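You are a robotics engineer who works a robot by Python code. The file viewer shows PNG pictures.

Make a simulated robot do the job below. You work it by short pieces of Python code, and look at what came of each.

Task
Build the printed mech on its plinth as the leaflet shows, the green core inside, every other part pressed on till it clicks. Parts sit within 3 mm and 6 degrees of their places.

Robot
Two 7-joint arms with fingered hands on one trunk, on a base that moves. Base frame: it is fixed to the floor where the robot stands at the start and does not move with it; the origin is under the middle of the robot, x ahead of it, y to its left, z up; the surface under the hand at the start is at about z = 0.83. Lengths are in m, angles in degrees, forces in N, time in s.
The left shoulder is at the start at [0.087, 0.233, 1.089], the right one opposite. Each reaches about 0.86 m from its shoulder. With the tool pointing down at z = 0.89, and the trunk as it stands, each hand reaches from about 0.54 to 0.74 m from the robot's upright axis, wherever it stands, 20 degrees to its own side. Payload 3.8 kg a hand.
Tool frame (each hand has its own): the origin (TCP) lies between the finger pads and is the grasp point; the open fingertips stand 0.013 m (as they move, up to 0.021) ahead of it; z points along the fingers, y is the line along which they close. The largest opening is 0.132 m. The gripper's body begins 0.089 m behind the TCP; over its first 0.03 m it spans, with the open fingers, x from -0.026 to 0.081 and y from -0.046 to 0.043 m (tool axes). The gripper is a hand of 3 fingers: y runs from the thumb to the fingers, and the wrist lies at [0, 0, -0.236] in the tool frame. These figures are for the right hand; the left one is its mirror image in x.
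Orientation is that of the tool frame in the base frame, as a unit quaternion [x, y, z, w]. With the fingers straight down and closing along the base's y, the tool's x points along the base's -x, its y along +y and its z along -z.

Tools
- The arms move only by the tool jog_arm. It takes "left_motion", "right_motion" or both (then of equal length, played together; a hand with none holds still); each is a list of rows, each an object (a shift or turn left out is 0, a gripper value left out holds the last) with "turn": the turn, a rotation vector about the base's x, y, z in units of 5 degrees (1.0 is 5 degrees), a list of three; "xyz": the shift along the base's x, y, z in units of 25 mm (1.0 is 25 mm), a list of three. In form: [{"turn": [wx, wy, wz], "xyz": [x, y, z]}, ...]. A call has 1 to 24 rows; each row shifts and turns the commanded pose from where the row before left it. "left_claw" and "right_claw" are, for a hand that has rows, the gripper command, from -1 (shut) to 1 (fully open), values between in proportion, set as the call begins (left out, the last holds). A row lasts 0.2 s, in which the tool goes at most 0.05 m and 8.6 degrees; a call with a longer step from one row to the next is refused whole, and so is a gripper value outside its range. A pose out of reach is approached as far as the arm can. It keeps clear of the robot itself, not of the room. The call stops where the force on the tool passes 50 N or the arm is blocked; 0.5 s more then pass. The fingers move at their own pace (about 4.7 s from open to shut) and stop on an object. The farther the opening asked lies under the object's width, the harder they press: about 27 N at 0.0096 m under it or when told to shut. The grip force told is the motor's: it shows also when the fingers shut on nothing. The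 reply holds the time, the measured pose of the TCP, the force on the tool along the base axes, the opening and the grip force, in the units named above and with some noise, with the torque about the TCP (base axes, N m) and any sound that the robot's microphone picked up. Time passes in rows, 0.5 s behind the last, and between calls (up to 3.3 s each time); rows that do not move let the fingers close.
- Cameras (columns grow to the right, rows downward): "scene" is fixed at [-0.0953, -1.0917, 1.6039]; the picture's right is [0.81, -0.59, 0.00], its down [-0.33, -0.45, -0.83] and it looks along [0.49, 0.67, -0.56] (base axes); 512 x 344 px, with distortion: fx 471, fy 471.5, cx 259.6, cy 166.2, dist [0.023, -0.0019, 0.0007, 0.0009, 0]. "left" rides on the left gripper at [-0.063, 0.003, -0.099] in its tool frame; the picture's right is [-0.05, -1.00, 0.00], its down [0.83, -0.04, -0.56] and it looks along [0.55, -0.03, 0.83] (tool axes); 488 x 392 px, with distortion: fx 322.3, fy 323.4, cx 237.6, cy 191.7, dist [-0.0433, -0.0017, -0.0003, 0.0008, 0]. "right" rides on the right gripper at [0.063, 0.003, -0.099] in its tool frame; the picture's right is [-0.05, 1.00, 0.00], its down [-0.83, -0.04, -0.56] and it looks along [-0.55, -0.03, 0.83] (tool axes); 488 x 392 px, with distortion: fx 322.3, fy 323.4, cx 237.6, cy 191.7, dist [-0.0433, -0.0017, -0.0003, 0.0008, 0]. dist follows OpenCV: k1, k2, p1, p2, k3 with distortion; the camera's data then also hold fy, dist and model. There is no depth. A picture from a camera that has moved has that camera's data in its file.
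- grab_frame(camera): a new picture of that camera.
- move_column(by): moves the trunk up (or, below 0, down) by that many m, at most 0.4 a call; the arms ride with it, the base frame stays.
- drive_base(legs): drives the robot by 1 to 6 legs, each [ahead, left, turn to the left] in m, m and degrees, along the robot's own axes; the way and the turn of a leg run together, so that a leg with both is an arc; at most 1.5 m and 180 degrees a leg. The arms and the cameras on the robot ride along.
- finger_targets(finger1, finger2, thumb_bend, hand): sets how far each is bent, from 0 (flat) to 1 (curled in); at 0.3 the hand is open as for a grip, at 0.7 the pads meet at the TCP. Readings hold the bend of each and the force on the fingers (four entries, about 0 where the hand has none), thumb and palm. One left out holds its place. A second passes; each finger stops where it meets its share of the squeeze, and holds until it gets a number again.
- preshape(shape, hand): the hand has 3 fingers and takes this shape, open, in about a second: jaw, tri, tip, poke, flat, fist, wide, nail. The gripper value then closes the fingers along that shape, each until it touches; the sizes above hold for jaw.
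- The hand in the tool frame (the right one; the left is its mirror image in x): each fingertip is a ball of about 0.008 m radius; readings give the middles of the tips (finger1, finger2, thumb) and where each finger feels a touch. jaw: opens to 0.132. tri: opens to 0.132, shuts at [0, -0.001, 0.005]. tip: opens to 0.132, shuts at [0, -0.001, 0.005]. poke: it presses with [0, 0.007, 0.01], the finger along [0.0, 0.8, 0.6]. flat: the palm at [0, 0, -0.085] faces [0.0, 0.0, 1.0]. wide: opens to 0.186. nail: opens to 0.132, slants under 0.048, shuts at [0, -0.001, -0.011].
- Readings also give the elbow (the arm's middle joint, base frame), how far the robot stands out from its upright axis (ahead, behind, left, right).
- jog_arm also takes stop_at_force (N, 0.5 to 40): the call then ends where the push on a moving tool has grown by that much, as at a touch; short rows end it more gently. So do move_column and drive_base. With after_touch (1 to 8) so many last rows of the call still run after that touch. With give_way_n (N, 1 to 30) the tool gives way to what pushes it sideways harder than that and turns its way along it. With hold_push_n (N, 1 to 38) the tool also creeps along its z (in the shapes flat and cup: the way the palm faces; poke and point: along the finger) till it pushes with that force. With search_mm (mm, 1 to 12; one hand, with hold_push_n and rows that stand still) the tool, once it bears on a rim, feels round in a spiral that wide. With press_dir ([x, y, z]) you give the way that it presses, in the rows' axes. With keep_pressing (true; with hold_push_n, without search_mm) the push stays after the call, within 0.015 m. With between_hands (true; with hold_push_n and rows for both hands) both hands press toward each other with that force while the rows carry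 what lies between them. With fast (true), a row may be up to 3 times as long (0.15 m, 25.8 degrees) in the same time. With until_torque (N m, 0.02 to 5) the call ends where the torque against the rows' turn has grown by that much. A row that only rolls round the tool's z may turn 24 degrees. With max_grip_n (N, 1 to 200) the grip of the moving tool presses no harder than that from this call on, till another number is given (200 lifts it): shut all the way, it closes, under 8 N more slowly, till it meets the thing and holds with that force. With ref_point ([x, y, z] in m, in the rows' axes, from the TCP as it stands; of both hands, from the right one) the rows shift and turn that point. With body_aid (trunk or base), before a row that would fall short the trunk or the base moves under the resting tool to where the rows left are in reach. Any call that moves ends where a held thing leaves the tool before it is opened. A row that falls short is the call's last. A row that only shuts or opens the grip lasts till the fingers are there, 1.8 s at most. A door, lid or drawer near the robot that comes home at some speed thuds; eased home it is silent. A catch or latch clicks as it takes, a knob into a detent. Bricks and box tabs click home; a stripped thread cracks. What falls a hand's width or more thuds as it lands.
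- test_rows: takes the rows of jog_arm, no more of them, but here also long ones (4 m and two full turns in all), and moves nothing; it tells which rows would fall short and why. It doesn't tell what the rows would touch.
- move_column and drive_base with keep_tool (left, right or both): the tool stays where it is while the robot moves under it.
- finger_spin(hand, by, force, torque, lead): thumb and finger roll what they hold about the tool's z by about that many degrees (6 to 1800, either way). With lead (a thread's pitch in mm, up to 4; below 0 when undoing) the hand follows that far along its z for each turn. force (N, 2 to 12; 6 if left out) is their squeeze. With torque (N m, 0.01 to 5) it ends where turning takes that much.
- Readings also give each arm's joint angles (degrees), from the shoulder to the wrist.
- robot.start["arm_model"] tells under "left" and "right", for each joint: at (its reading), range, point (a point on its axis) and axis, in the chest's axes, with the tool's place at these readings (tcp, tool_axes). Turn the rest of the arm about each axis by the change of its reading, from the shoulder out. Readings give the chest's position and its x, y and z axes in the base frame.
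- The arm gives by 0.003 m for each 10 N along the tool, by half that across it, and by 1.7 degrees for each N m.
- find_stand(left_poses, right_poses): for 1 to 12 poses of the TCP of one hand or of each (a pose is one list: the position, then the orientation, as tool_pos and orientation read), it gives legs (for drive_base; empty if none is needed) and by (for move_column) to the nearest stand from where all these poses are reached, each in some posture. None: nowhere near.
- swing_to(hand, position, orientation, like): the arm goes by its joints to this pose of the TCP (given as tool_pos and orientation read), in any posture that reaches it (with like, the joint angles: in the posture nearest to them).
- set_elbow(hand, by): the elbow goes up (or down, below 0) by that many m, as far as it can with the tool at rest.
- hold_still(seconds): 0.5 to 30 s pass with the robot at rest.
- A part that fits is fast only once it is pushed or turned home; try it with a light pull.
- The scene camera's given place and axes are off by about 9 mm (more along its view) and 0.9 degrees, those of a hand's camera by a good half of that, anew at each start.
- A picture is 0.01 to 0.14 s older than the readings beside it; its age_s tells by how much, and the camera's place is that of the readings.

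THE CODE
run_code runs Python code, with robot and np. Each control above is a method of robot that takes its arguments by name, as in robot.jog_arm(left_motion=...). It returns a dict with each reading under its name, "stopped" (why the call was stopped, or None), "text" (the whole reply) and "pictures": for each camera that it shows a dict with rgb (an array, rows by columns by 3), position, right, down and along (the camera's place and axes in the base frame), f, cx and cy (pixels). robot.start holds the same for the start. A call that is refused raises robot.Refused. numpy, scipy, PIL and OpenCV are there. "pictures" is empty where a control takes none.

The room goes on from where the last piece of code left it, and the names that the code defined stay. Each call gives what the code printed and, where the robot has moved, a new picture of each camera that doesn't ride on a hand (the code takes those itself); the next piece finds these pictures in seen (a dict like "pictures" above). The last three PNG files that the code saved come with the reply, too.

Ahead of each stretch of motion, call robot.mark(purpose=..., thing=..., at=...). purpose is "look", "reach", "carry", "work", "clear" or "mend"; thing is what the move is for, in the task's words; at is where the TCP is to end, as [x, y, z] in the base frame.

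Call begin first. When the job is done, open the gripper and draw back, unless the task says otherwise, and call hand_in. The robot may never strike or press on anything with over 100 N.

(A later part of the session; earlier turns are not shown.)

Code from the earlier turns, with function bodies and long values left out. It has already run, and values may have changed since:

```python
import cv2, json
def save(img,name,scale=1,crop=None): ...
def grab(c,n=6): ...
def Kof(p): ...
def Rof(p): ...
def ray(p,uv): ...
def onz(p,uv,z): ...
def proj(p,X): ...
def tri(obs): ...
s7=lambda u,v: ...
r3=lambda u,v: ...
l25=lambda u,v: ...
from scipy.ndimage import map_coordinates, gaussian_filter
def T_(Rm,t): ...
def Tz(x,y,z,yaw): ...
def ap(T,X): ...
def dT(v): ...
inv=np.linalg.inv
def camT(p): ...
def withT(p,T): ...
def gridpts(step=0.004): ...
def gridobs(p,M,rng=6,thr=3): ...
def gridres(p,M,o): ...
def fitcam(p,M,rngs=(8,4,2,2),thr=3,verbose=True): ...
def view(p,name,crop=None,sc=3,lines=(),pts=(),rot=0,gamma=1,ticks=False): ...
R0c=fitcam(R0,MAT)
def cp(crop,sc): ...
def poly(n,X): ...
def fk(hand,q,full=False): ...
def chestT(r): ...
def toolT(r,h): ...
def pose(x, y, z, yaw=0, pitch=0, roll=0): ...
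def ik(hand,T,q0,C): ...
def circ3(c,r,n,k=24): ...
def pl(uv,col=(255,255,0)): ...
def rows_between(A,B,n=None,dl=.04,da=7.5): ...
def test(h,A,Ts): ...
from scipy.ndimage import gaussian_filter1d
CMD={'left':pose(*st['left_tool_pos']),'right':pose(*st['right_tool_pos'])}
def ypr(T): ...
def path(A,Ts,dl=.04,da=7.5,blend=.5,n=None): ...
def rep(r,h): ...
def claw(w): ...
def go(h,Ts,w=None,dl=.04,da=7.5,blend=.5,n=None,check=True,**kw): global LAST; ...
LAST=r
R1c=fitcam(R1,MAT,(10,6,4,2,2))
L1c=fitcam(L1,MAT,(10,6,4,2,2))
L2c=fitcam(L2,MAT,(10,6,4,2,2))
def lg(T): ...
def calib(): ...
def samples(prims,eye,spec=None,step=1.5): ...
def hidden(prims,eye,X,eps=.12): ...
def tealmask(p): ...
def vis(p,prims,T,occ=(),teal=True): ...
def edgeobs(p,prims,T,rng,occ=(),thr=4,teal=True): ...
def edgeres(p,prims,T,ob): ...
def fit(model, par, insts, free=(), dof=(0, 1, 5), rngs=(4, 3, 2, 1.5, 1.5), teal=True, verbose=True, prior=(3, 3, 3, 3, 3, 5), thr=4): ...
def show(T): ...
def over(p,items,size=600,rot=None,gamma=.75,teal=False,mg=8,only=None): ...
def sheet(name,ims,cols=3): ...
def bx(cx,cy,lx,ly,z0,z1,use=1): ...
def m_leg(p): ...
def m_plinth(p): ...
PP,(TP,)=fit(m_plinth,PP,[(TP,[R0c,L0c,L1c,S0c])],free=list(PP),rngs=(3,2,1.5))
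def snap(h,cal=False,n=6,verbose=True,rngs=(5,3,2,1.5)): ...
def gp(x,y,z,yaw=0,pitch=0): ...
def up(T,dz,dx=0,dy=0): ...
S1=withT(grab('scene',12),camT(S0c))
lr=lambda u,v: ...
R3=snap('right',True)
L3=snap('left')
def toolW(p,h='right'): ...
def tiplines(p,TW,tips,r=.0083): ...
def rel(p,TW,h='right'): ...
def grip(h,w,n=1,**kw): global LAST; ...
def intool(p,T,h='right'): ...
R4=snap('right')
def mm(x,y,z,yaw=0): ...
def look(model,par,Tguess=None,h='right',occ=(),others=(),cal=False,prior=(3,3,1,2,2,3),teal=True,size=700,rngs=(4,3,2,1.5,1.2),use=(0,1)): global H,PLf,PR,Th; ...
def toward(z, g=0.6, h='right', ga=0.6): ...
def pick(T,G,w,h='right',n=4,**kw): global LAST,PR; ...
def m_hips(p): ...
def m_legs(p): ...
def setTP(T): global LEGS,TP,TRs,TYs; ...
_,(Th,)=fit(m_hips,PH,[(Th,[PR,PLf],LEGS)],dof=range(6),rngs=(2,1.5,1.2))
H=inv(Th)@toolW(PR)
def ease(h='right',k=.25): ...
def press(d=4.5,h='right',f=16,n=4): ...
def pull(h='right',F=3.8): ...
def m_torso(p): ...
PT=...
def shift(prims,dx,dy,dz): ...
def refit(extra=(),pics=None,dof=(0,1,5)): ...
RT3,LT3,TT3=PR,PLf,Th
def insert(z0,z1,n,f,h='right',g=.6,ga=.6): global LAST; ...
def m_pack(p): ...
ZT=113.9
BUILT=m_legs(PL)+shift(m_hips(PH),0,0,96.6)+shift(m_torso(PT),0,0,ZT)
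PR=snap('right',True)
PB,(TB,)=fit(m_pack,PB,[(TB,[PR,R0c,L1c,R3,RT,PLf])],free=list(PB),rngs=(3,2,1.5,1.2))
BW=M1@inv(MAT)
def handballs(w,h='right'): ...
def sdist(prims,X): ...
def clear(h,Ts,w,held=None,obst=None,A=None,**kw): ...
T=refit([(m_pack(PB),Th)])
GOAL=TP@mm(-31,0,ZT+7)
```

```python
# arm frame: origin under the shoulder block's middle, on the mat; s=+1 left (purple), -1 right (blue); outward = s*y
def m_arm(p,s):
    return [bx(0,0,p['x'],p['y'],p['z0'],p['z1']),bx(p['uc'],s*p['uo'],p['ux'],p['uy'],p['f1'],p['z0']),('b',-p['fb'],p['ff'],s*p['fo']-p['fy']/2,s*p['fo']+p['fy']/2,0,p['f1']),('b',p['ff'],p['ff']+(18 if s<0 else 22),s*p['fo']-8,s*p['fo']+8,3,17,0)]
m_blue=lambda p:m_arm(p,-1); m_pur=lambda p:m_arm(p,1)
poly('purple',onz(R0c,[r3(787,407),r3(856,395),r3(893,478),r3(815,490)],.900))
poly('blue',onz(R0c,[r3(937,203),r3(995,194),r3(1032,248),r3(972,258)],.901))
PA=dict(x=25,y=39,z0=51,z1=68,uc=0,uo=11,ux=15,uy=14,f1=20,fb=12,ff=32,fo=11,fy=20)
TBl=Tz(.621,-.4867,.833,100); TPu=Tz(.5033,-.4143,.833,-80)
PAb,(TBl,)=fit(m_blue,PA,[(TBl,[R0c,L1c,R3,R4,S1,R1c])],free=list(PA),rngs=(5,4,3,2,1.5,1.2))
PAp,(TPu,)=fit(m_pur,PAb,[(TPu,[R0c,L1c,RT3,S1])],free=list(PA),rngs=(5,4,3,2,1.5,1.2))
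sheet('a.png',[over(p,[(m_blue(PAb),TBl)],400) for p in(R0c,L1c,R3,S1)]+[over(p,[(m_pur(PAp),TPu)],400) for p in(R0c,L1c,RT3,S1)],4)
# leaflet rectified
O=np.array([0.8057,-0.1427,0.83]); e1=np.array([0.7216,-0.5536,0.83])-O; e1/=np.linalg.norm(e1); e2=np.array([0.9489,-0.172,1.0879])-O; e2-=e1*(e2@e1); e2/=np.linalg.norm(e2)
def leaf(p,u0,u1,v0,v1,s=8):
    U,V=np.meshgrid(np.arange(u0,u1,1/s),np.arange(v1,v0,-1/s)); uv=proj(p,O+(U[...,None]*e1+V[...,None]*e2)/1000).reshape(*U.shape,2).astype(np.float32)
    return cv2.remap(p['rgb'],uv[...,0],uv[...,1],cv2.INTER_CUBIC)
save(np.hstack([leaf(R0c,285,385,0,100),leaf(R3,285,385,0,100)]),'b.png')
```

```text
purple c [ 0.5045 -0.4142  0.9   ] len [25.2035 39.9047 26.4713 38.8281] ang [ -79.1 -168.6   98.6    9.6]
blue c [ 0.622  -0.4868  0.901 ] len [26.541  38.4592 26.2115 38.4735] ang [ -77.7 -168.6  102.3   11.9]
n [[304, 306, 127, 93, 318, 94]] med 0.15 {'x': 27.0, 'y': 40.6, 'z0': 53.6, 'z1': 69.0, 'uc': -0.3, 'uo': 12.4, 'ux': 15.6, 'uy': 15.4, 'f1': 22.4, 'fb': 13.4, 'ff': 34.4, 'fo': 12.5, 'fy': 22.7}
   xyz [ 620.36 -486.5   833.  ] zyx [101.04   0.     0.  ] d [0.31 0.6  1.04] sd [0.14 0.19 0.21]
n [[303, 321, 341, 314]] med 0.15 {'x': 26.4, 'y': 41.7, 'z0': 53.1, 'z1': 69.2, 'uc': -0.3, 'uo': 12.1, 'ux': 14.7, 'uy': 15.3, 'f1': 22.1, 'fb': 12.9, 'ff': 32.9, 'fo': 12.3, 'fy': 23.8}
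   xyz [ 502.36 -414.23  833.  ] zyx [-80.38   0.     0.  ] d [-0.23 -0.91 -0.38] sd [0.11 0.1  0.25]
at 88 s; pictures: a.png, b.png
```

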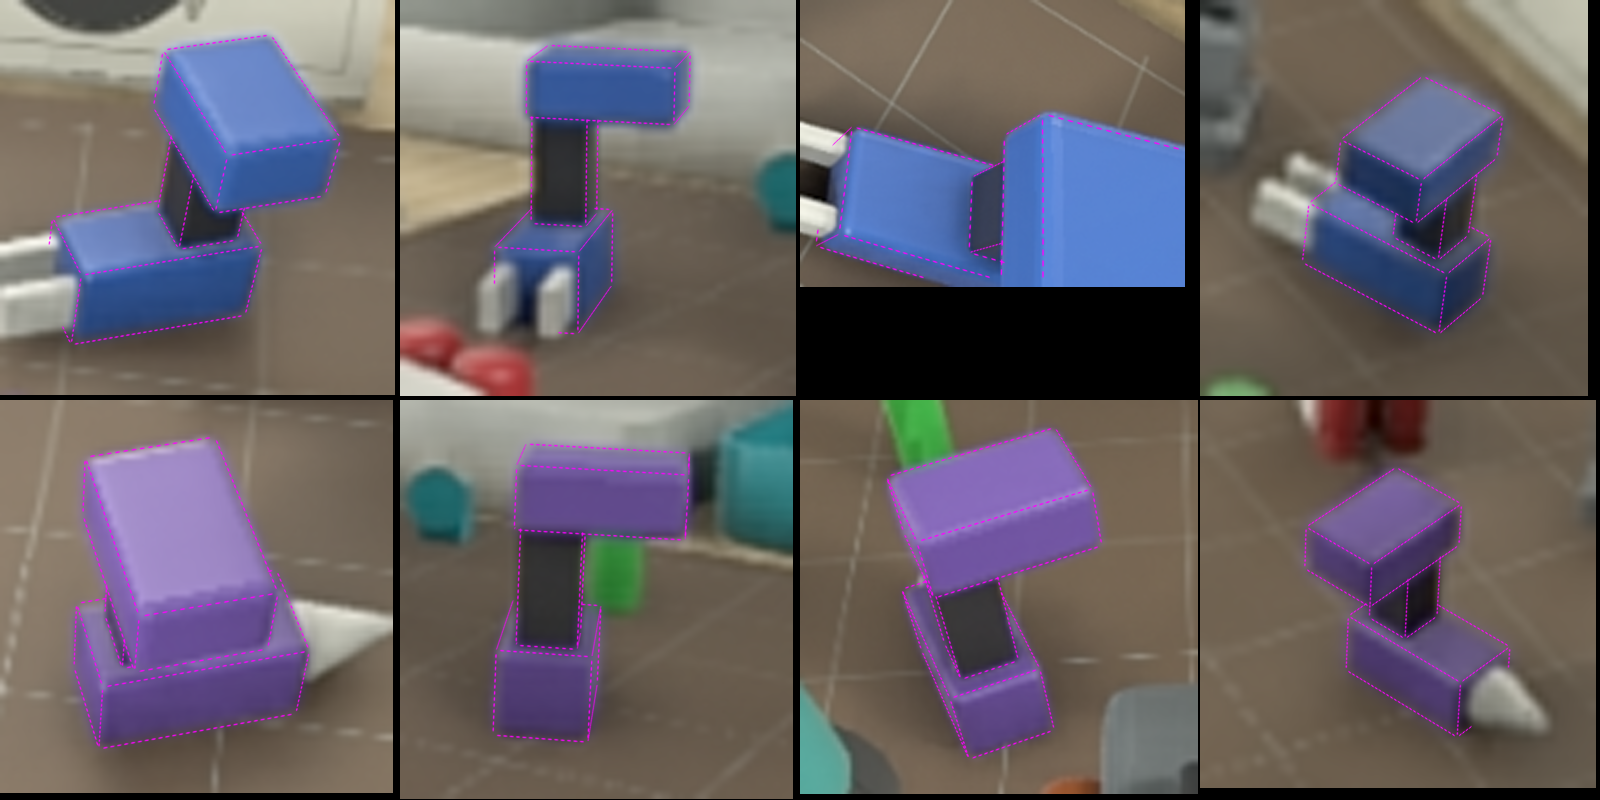

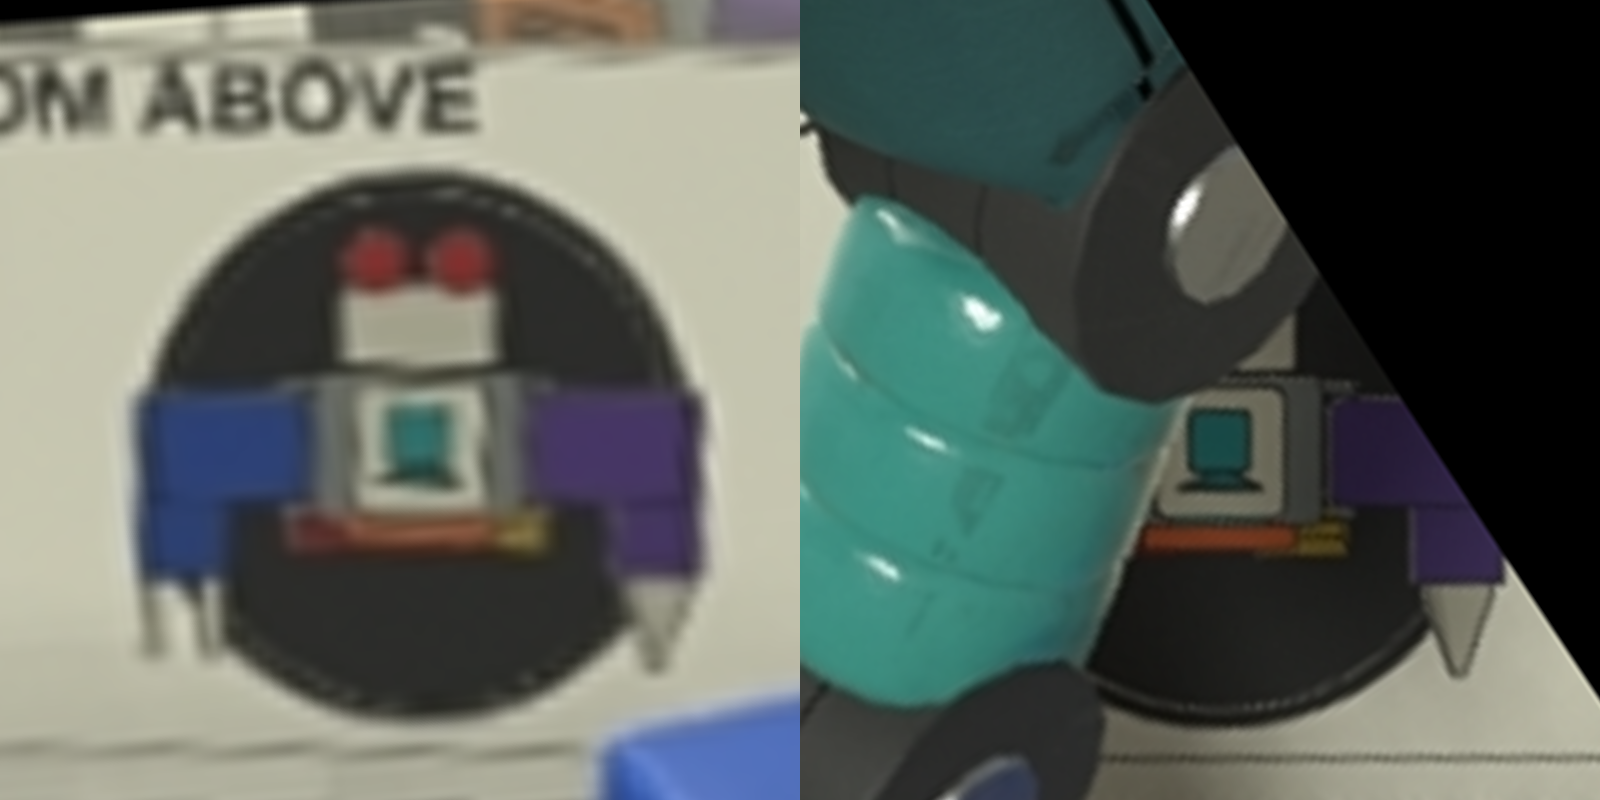

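```python
def release(w,h='right',n=3):
    global LAST
    fz=LAST[h+'_wrist_force'][2]; B=up(CMD[h],max(0,fz*.4))
    r=robot.jog_arm(**{h+'_motion':rows_between(CMD[h],B,1)+[{}]*n,h+'_claw':claw(w)}); LAST=r; CMD[h]=B; rep(r,h); return r
robot.mark(purpose='clear',thing='backpack',at=up(CMD['right'],50)[:3,3].tolist())
r=release(.056)
assert r['right_opening']>.05
BUILT=BUILT+shift(m_pack(PB),-31,0,ZT+7.5)
G=gp(0,1,66.5,-90)
Ts=[up(CMD['right'],50,-3),pose(.55,-.35,1.02,3),up(BW@TBl@G,58),up(BW@TBl@G,30)]
c=clear('right',Ts,.052,dl=.035); assert c.min()>=2
robot.mark(purpose='reach',thing='blue arm',at=(BW@TBl@G)[:3,3].tolist())
r=go('right',Ts,w=.052,dl=.035)
PR=snap('right',True); PLf=snap('left'); RA=PR
print((np.array(r['right_tool_pos'])-CMD['right'][:3,3])*1000, ((BW@toolW(PR))[:3,3]-CMD['right'][:3,3])*1000)
PAb,(TBl,)=fit(m_blue,PAb,[(TBl,[PR,R0c,L1c,R3,R4,S1,R1c])],free=list(PA),rngs=(3,2,1.5,1.2))
print('in tool',show(intool(PR,TBl)))
T=refit(pics=[PLf])
_,(T2,)=fit(m_pack,PB,[(TP@mm(-31,0,ZT+7),[PLf],[(BUILT[:-3],TP)])],dof=(2,4),rngs=(2,1.5,1.2))
sheet('a.png',[over(PR,[(m_blue(PAb),TBl)],700),over(PLf,[(BUILT,TP)],700)])
view(PLf,'l.png',(160,165,300,290),9,rot=2,gamma=.55)
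```

```text
right t 88.7 stop None pos [ 0.4464 -0.1832  0.989 ] ypr [-7.45  0.58 -0.08] F [-1.0, -0.2, 1.2] M [0.01, 0.02, -0.01] open 0.0557 grip 0.0 [0.1, 0.0, 0.0, 0.1, 0.0, 0.0] q [126.8, 75.7, -76.5, 114.3, 110.9, -93.9, -14.9]
    {'left_mean force': [-0.11, 0.19, 0.2], 'right_mean force': [-0.07, -0.17, 0.77], "right joints allow a turn about the tool's z of": [190.0, -160.0]}
14 rows
 hand [  6   5  11   9  12  21  38  65  89 113 138 165 190 203] 
 held [999 999 999 999 999 999 999 999 999 999 999 999 999 999] 
 other hand [ 63  70  88 113 142 171 200 226 253 279 307 335 360 373]
right t 91.9 stop None pos [ 0.621  -0.482   0.9358] ypr [10.67  0.23 -0.02] F [1.8, 0.4, -0.1] M [0.01, 0.03, 0.03] open 0.053 grip 0.2 [0.1, 0.1, 0.0, 0.0, 0.0, 0.1] q [112.4, 72.6, -78.4, 46.0, 98.1, -95.6, -101.5]
    {"right joints allow a turn about the tool's z of": [270.0, -70.0]}
n 254 med 0.072 d mm [ 1.0972  0.5895 -0.4386] deg [ 0.0485 -0.1387  0.0851]
n 526 med 0.059 d mm [ 0.9299 -0.0373  0.4732] deg [-0.1133 -0.0055  0.1029]
[-0.1916  2.7608  0.9073] [-0.1529  3.5889  1.5513]
n [[171, 308, 316, 135, 84, 320, 96]] med 0.16 {'x': 27.1, 'y': 41.7, 'z0': 53.7, 'z1': 69.0, 'uc': -0.4, 'uo': 12.4, 'ux': 15.4, 'uy': 15.4, 'f1': 21.9, 'fb': 13.4, 'ff': 34.1, 'fo': 12.3, 'fy': 22.9}
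   xyz [ 620.52 -486.45  833.  ] zyx [100.92   0.     0.  ] d [ 0.02 -0.18 -0.12] sd [0.05 0.07 0.15]
in tool xyz [  0.37  -3.39 -98.06] zyx [90.12 -0.09  0.18]
n [[1091]] med 0.29 {}
   xyz [ 482.73 -194.47  833.  ] zyx [-11.87   0.     0.  ] d [-0.04 -0.55  0.14] sd [0.08 0.13 0.14]
n [[191]] med 0.28 {}
   xyz [ 452.56 -187.49  955.03] zyx [-12.    -2.42  -0.  ] d [ 1.13 -2.42] sd [0.09 0.17]
at 92 s; pictures: scene, a.png, l.png
```

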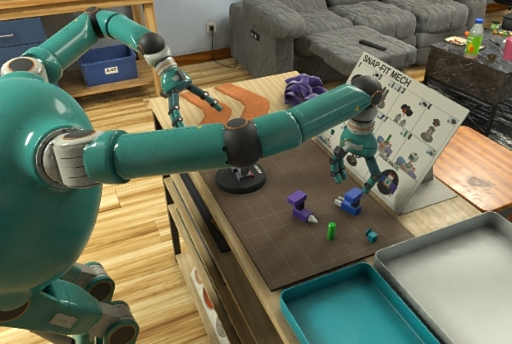

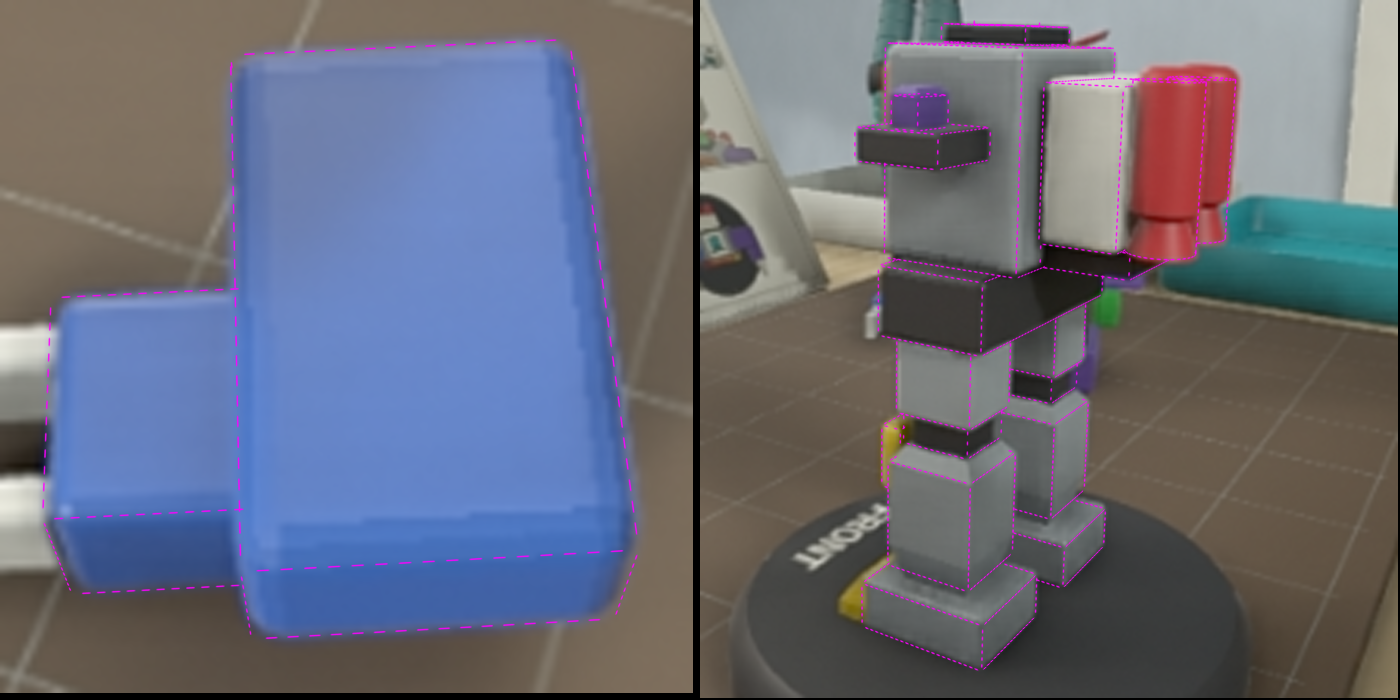

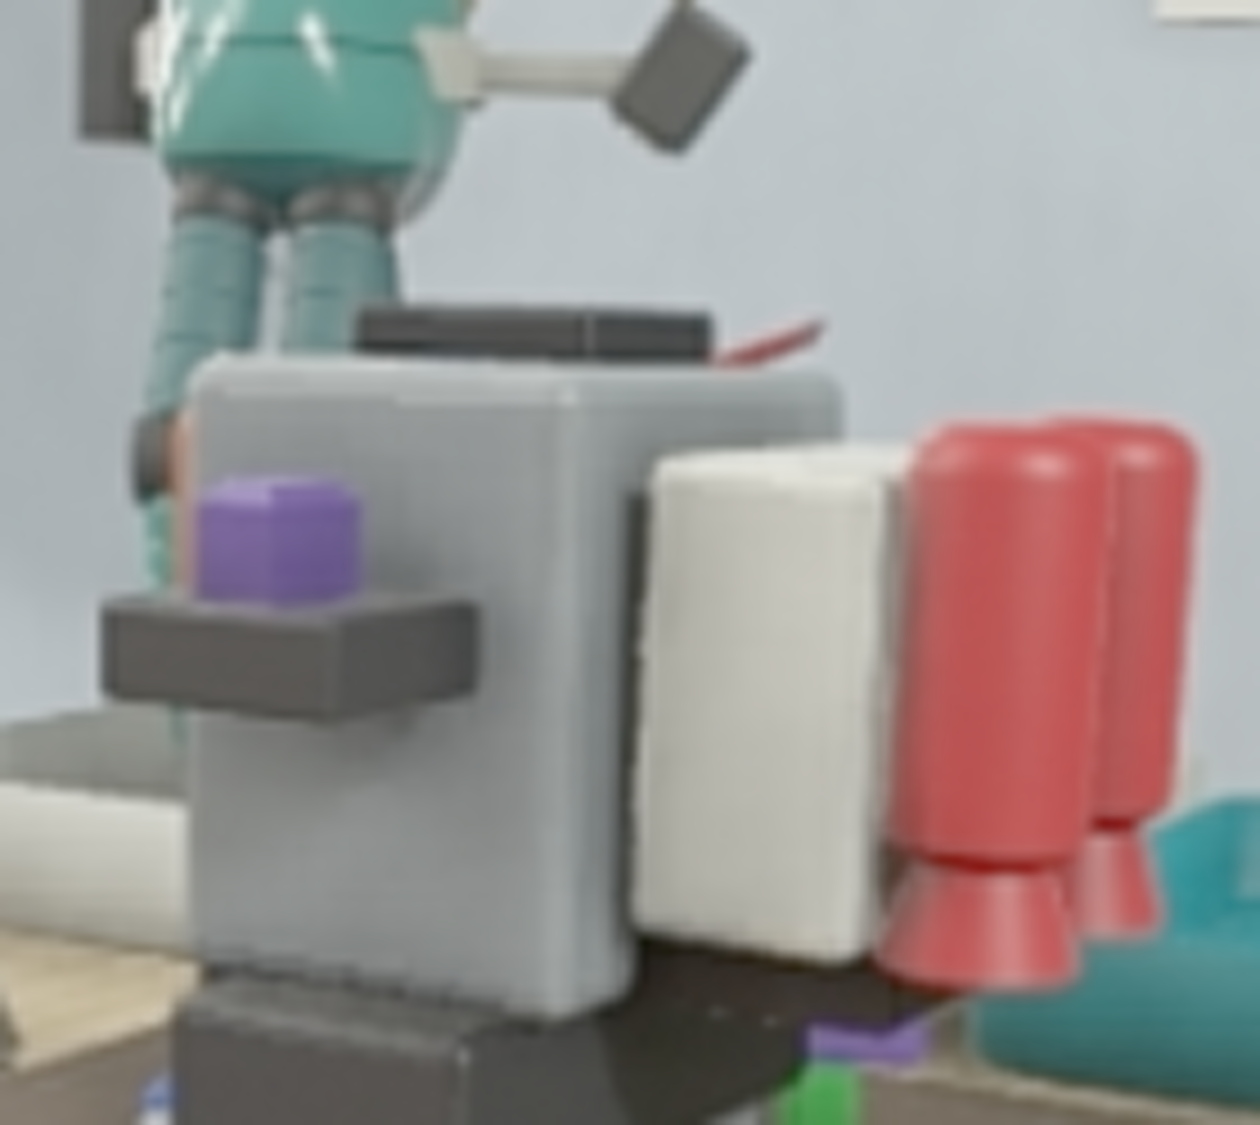

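```python
_,(T1,)=fit(m_torso,PT,[(TP@mm(0,0,ZT),[PLf],[(BUILT[-3:],TP)])],dof=(0,2,4),rngs=(2,1.5,1.2))
PB2=dict(PB,t1=41.5,t0=9)
_,(T2,)=fit(m_pack,PB2,[(TP@mm(-31,0,ZT+7.5),[PLf],[(BUILT[:-3],TP)])],dof=(0,2,4),rngs=(2,1.5,1.2))
print(show(inv(T1)@T2))
_,(T3,)=fit(m_pack,PB2,[(TB,[L1c])],dof=(0,2,4),rngs=(2,1.5,1.2))
sheet('a.png',[over(PLf,[(m_pack(PB2),T2),(m_torso(PT),T1)],1000,gamma=.5)])
view(PLf,'l.png',(175,170,245,200),20,rot=2,gamma=.4)
```

```text
n [[386]] med 0.23 {}
   xyz [ 481.85 -193.72  946.78] zyx [-12.     0.91   0.  ] d [-1.05 -0.12  0.91] sd [0.16 0.04 0.22]
n [[204]] med 0.28 {}
   xyz [ 452.   -187.37  955.3 ] zyx [-12.    -1.07   0.  ] d [-0.58  0.9  -1.07] sd [0.15 0.1  0.33]
xyz [-30.66   0.     8.03] zyx [-0.   -1.97 -0.  ]
n [[258]] med 0.25 {}
   xyz [ 590.97 -297.76  833.12] zyx [63.1  -0.57 -0.  ] d [ 0.61  0.12 -0.57] sd [0.26 0.19 0.54]
at 92 s; pictures: a.png, l.png
```

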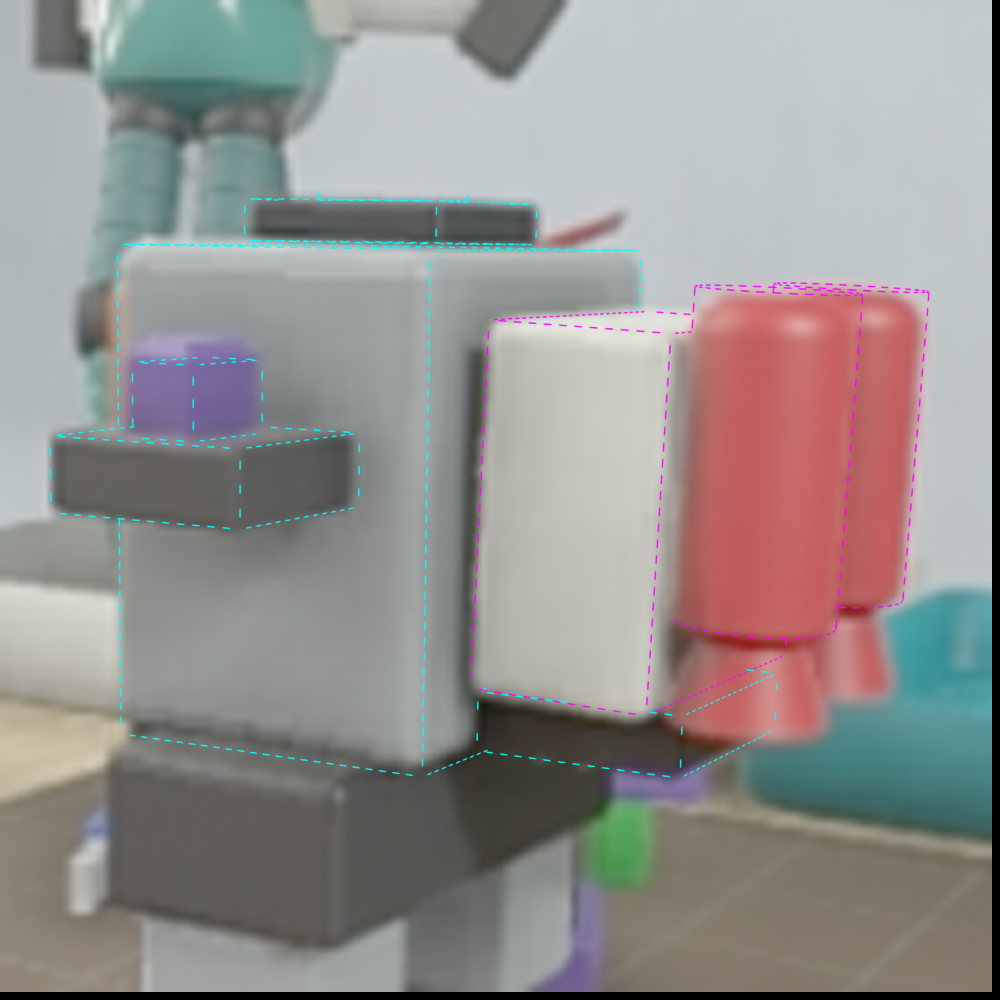

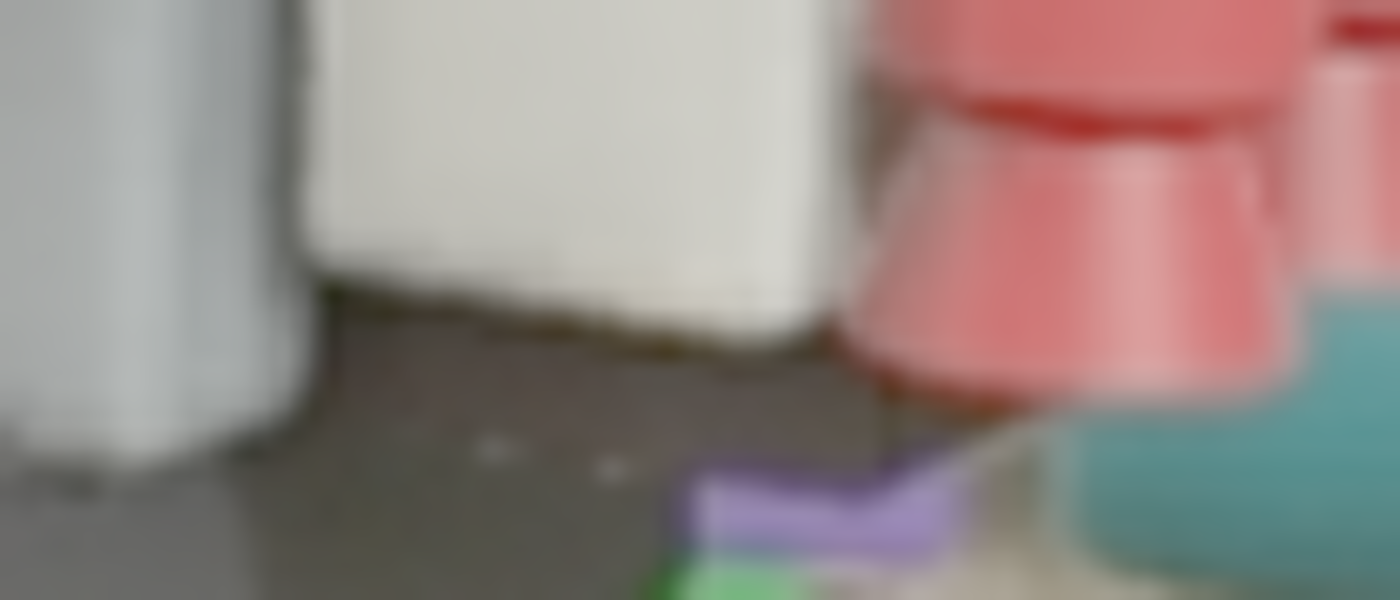

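```python
def edge_z(p,T,x0,x1,y0,y1,z,rng=2.5,n=12):
    # height at which the picture's edge lies, for a line from (x0,y0) to (x1,y1)
    zs=np.arange(z-rng,z+rng,.05); t=np.linspace(0,1,n)
    X=np.stack([np.c_[x0+(x1-x0)*t,y0+(y1-y0)*t,np.full(n,zz)] for zz in zs]); uv=proj(p,ap(T,X.reshape(-1,3)/1000))
    g=map_coordinates(p['rgbf']@[.3,.59,.11],[uv[:,1],uv[:,0]],order=3).reshape(len(zs),n).mean(1)
    d=np.abs(gaussian_filter1d(g,4,order=1)); k=d.argmax(); return round(zs[k],2),round(d[k]*20,1)
Tn=TP@mm(0,0,ZT)
for nm,p,T in(('before',LT3,TT3),('now',PLf,Tn)):
    print(nm,'neck top',edge_z(p,T,-8,8,12,12,57.2),'shoulder shelf bottom',edge_z(p,T,-8,2,47.5,47.5,26.7),'torso top',edge_z(p,T,12,16,26,26,52.2))
print('back shelf: far top edge',edge_z(LT3,TT3,-40,-35,-13.8,-13.8,7),'near bottom',edge_z(LT3,TT3,-41.8,-41.8,-10,10,0),'near top',edge_z(LT3,TT3,-40,-22,13.8,13.8,7,1.5))
print('pack now: bottom',edge_z(PLf,Tn,-38,-24,20,20,7.5),'far top',edge_z(PLf,Tn,-21,-21,-10,15,45.5))
for p in (L1c,L2c,L3): print('pack on mat: bottom',edge_z(p,TB,-7,7,20,20,0),edge_z(p,TB,10,10,-15,15,0),'far top',edge_z(p,TB,-7,7,-20,-20,37.5))
view(LT3,'l.png',(165,180,245,225),16,rot=2,gamma=.45)
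```

```text
before neck top (np.float64(57.0), np.float64(79.1)) shoulder shelf bottom (np.float64(26.4), np.float64(45.1)) torso top (np.float64(52.3), np.float64(93.2))
now neck top (np.float64(57.05), np.float64(77.2)) shoulder shelf bottom (np.float64(26.45), np.float64(46.1)) torso top (np.float64(52.6), np.float64(72.2))
back shelf: far top edge (np.float64(6.9), np.float64(93.3)) near bottom (np.float64(0.7), np.float64(66.6)) near top (np.float64(6.25), np.float64(7.1))
pack now: bottom (np.float64(8.0), np.float64(71.7)) far top (np.float64(45.6), np.float64(97.8))
pack on mat: bottom (np.float64(1.15), np.float64(31.5)) (np.float64(1.85), np.float64(8.8)) far top (np.float64(37.45), np.float64(53.5))
pack on mat: bottom (np.float64(1.15), np.float64(31.7)) (np.float64(1.6), np.float64(10.1)) far top (np.float64(37.6), np.float64(53.1))
pack on mat: bottom (np.float64(1.2), np.float64(31.7)) (np.float64(1.65), np.float64(9.7)) far top (np.float64(37.6), np.float64(39.2))
at 92 s; pictures: l.png
```

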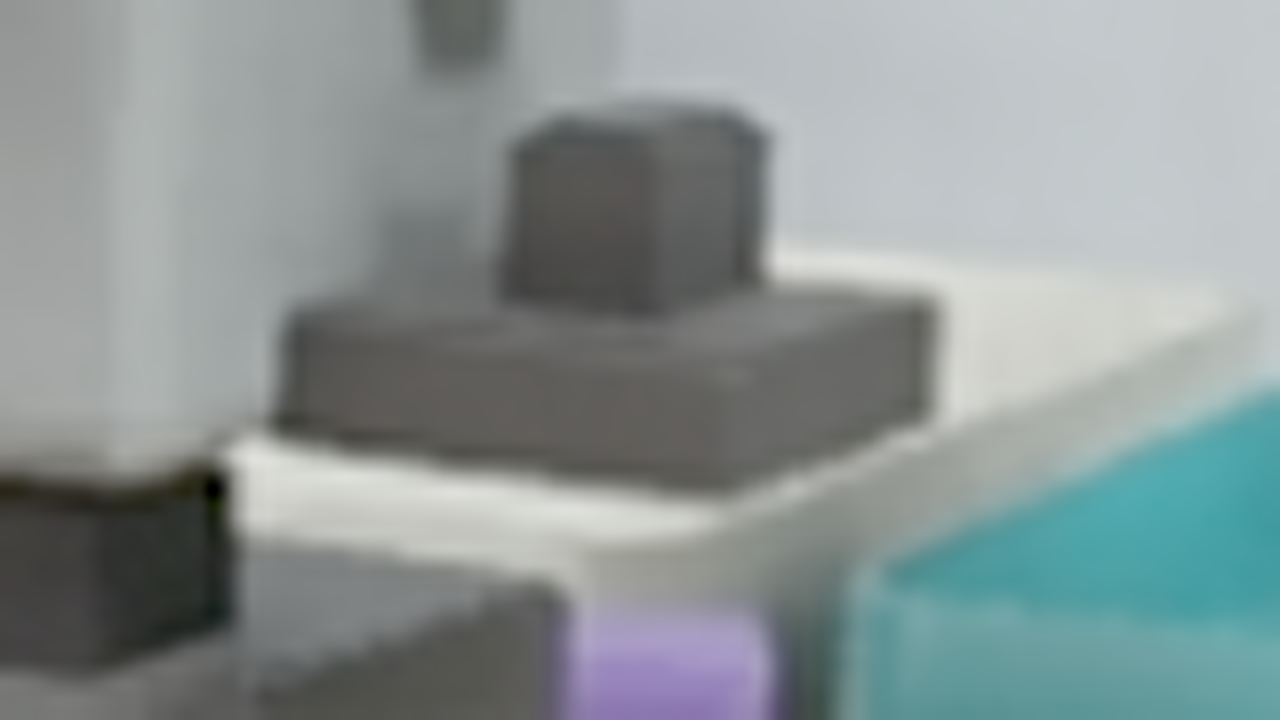

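```python
def sync(h='right',g=.6):
    d=.5*(np.array(LAST[h+'_tool_pos'])+(BW@toolW(PR,h))[:3,3])-CMD[h][:3,3]; CMD[h][:3,3]+=g*d; print('sync',d*1000)
sync()
G=gp(0,.7,66.5,-90)
r=pick(TBl,G,.040)
GOAL=TP@mm(0,-49.6,ZT+34.6-53.3)
look(m_blue,PAb,TBl,prior=(2,2,.5,2,2,5),occ=[(BUILT,TP)],use=(0,))
view(PR,'r.png',sc=2,rot=2,gamma=.8)
```

```text
sync [-0.1722  3.1748  1.2293]
right t 93.1 stop None pos [ 0.6207 -0.4856  0.9074] ypr [10.67  0.23 -0.02] F [-1.1, 0.0, 0.8] M [-0.01, -0.02, 0.02] open 0.0406 grip 0.0 [0.1, 0.0, 0.1, 0.0, 0.0, 0.1] q [108.7, 72.8, -77.8, 47.0, 98.2, -92.5, -101.5]
    {"right joints allow a turn about the tool's z of": [270.0, -70.0]}
grasp error (tool axes) [-0.7783  1.0939  2.397 ] [-0.0903  0.1627 -0.1336]
right t 94.7 stop None pos [ 0.621  -0.484   0.9062] ypr [10.67  0.23 -0.02] F [-0.2, -0.4, 0.5] M [0.03, -0.03, -0.02] open 0.0255 grip 27.5 [12.2, 12.5, 0.0, 0.1, 24.6, 0.0] q [108.6, 72.6, -77.7, 47.0, 98.2, -92.4, -101.4]
    {'left_mean force': [0.16, -0.08, 0.14], 'right_mean force': [0.1, -0.12, 0.34], 'right_touch': [[0.0121, 0.0171, 0.0042], [-0.0112, 0.0158, 0.0044], [-0.0005, -0.0116, 0.0032]], "right joints allow a turn about the tool's z of": [270.0, -70.0]}
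[[0.0126, 0.0205, 0.0042], [-0.0124, 0.0213, 0.0057], [-0.0004, -0.0173, 0.0025]]
n 196 med 0.068 d mm [-0.488   0.5868  0.6034] deg [ 0.0451 -0.122   0.1043]
n 526 med 0.059 d mm [ 0.875  -0.0839  0.4405] deg [-0.1222 -0.0047  0.0947]
n [[96]] med 0.11 {}
   xyz [ 620.66 -487.33  834.02] zyx [101.12   0.52  -0.  ] d [-0.89  0.04  1.02 -0.    0.52  0.2 ] sd [0.24 0.25 0.25 0.17 0.21 0.26]
in tool xyz [  0.27  -0.81 -66.58] zyx [90.33  0.46  0.18]
vs goal xyz [ 195.78 -208.72  -94.18] zyx [113.12   0.52  -0.  ]
at 95 s; pictures: scene, a.png, r.png
```

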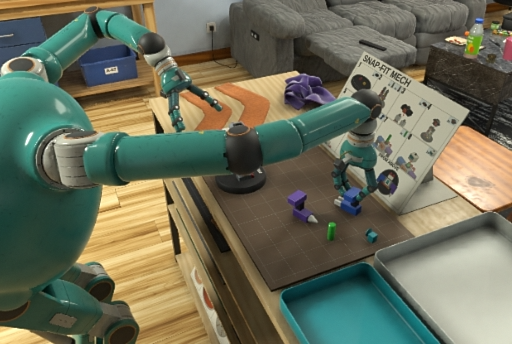

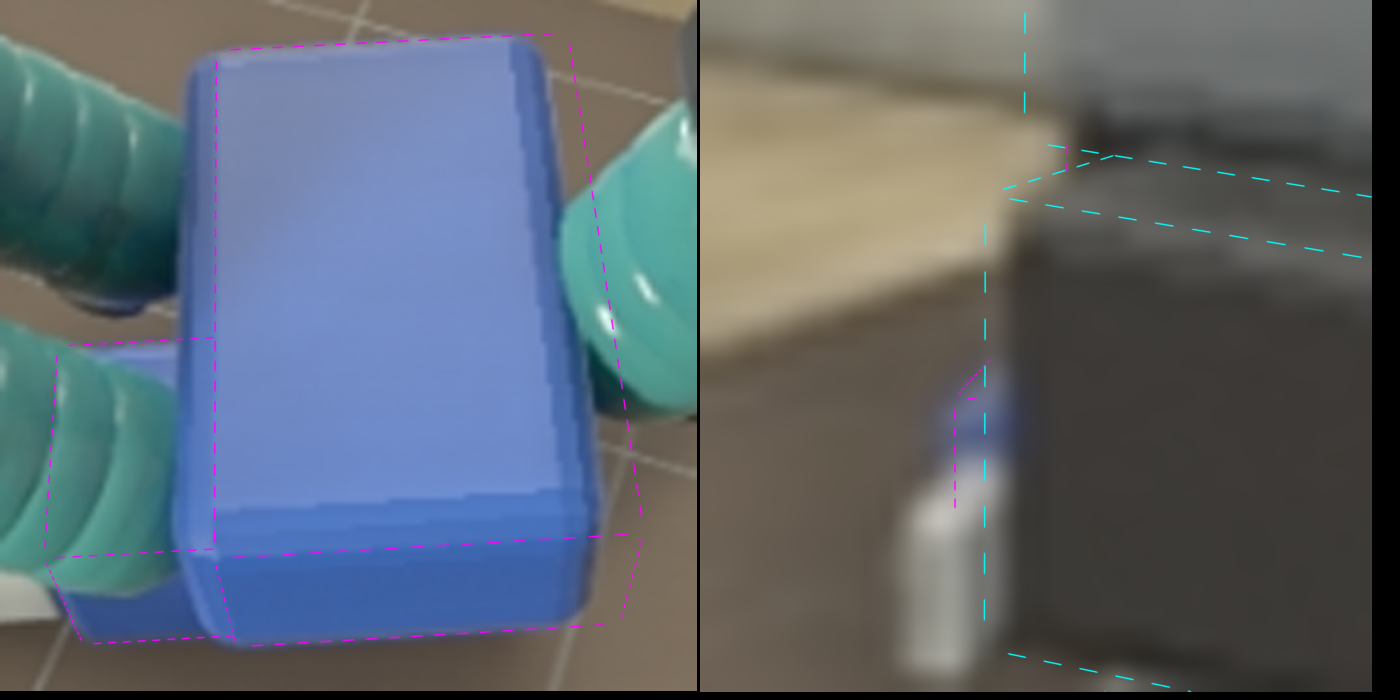

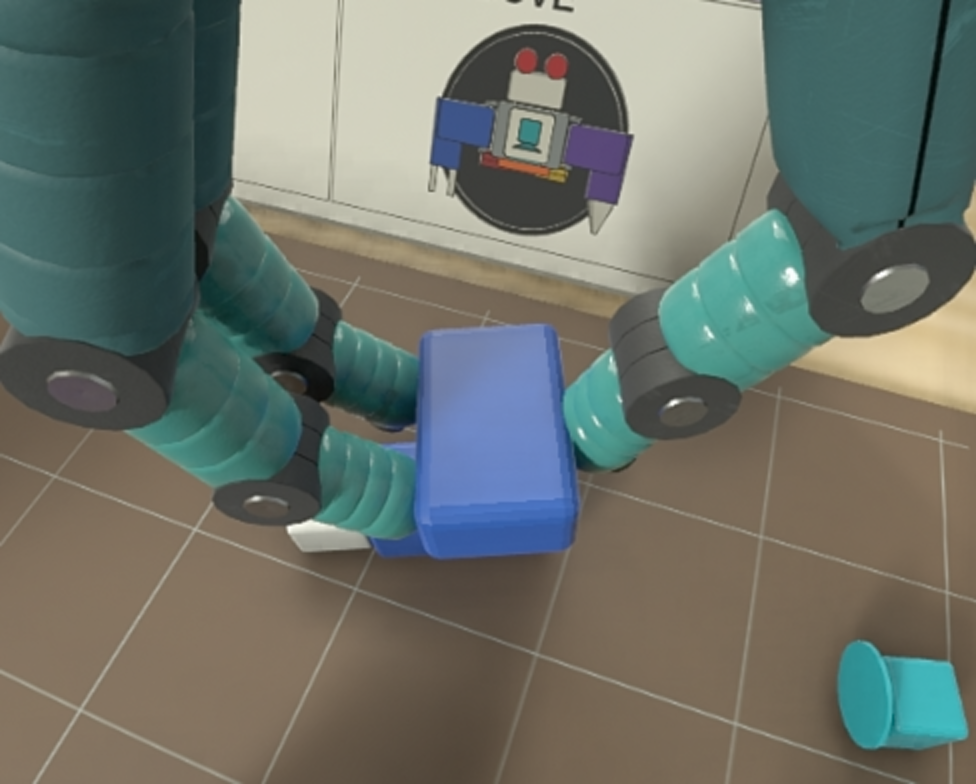

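```python
RA2=PR
_,(Th,)=fit(m_blue,PAb,[(Th@mm(2.6,0,-.5),[PR])],dof=range(6),prior=(2,2,.5,1,1,3),rngs=(4,3,2,1.5)); H=inv(Th)@toolW(PR); print(show(intool(PR,Th)))
save(leaf(RA2,295,380,5,85,14),'b.png')
Ts=[up(CMD['right'],40,-5),BW@GOAL@mm(125,-120,5,60)@H,BW@GOAL@mm(62,-30,24,8)@H]
c=clear('right',Ts,.026,m_blue(PAb),obst=[(BUILT,TP),(m_pur(PAp),TPu)],dl=.035,da=8); assert c.min()>=3
robot.mark(purpose='carry',thing='blue arm',at=(BW@GOAL@H)[:3,3].tolist())
r=go('right',Ts,dl=.035,da=8)
look(m_blue,PAb,occ=[(BUILT,TP)],cal=True)
```

```text
n [[112]] med 0.18 {}
   xyz [ 620.66 -487.13  833.97] zyx [100.35   2.43  -0.02] d [-2.41 -0.04  0.45  0.    1.91 -0.76] sd [0.27 0.21 0.21 0.15 0.24 0.22]
xyz [  0.31  -0.62 -66.63] zyx [89.57  2.37  0.16]
16 rows
 hand [ 69  72  76  75  76  80  80  82  86  89  93 100  87  70  54  46] 
 held [77 80 76 72 71 60 53 51 51 50 53 56 62 63 50 45] 
 other hand [382 374 360 346 332 320 310 298 282 266 252 240 228 216 204 199]
right t 98.3 stop None pos [ 0.5273 -0.2836  1.0236] ypr [-94.3    0.41   2.12] F [0.0, -0.6, -0.4] M [0.0, -0.04, 0.01] open 0.025 grip 27.1 [12.4, 12.2, 0.0, 0.0, 24.5, 0.0] q [127.6, 79.7, -79.3, 93.4, 107.4, -99.6, 47.6]
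    {'right_touch': [[0.0117, 0.0168, 0.004], [-0.0112, 0.0157, 0.0055], [-0.0004, -0.0116, 0.003]], "right joints allow a turn about the tool's z of": [120.0, -220.0]}
n 545 med 0.105 d mm [ 1.4903 -0.7755 -1.5994] deg [-0.0303 -0.0422 -0.0754]
n 525 med 0.058 d mm [ 0.9271 -0.1154  0.4349] deg [-0.114  -0.008   0.0825]
n [[105, 107]] med 0.17 {}
   xyz [ 527.54 -285.78  951.43] zyx [-4.25  0.27  0.03] d [-0.18 -0.18 -1.14  0.28 -0.05  0.17] sd [0.17 0.15 0.11 0.13 0.16 0.22]
in tool xyz [  0.49  -0.85 -67.76] zyx [89.74  2.32  0.45]
vs goal xyz [ 62.78 -30.94  23.23] zyx [7.76 0.27 0.03]
at 98 s; pictures: scene, b.png, a.png
```

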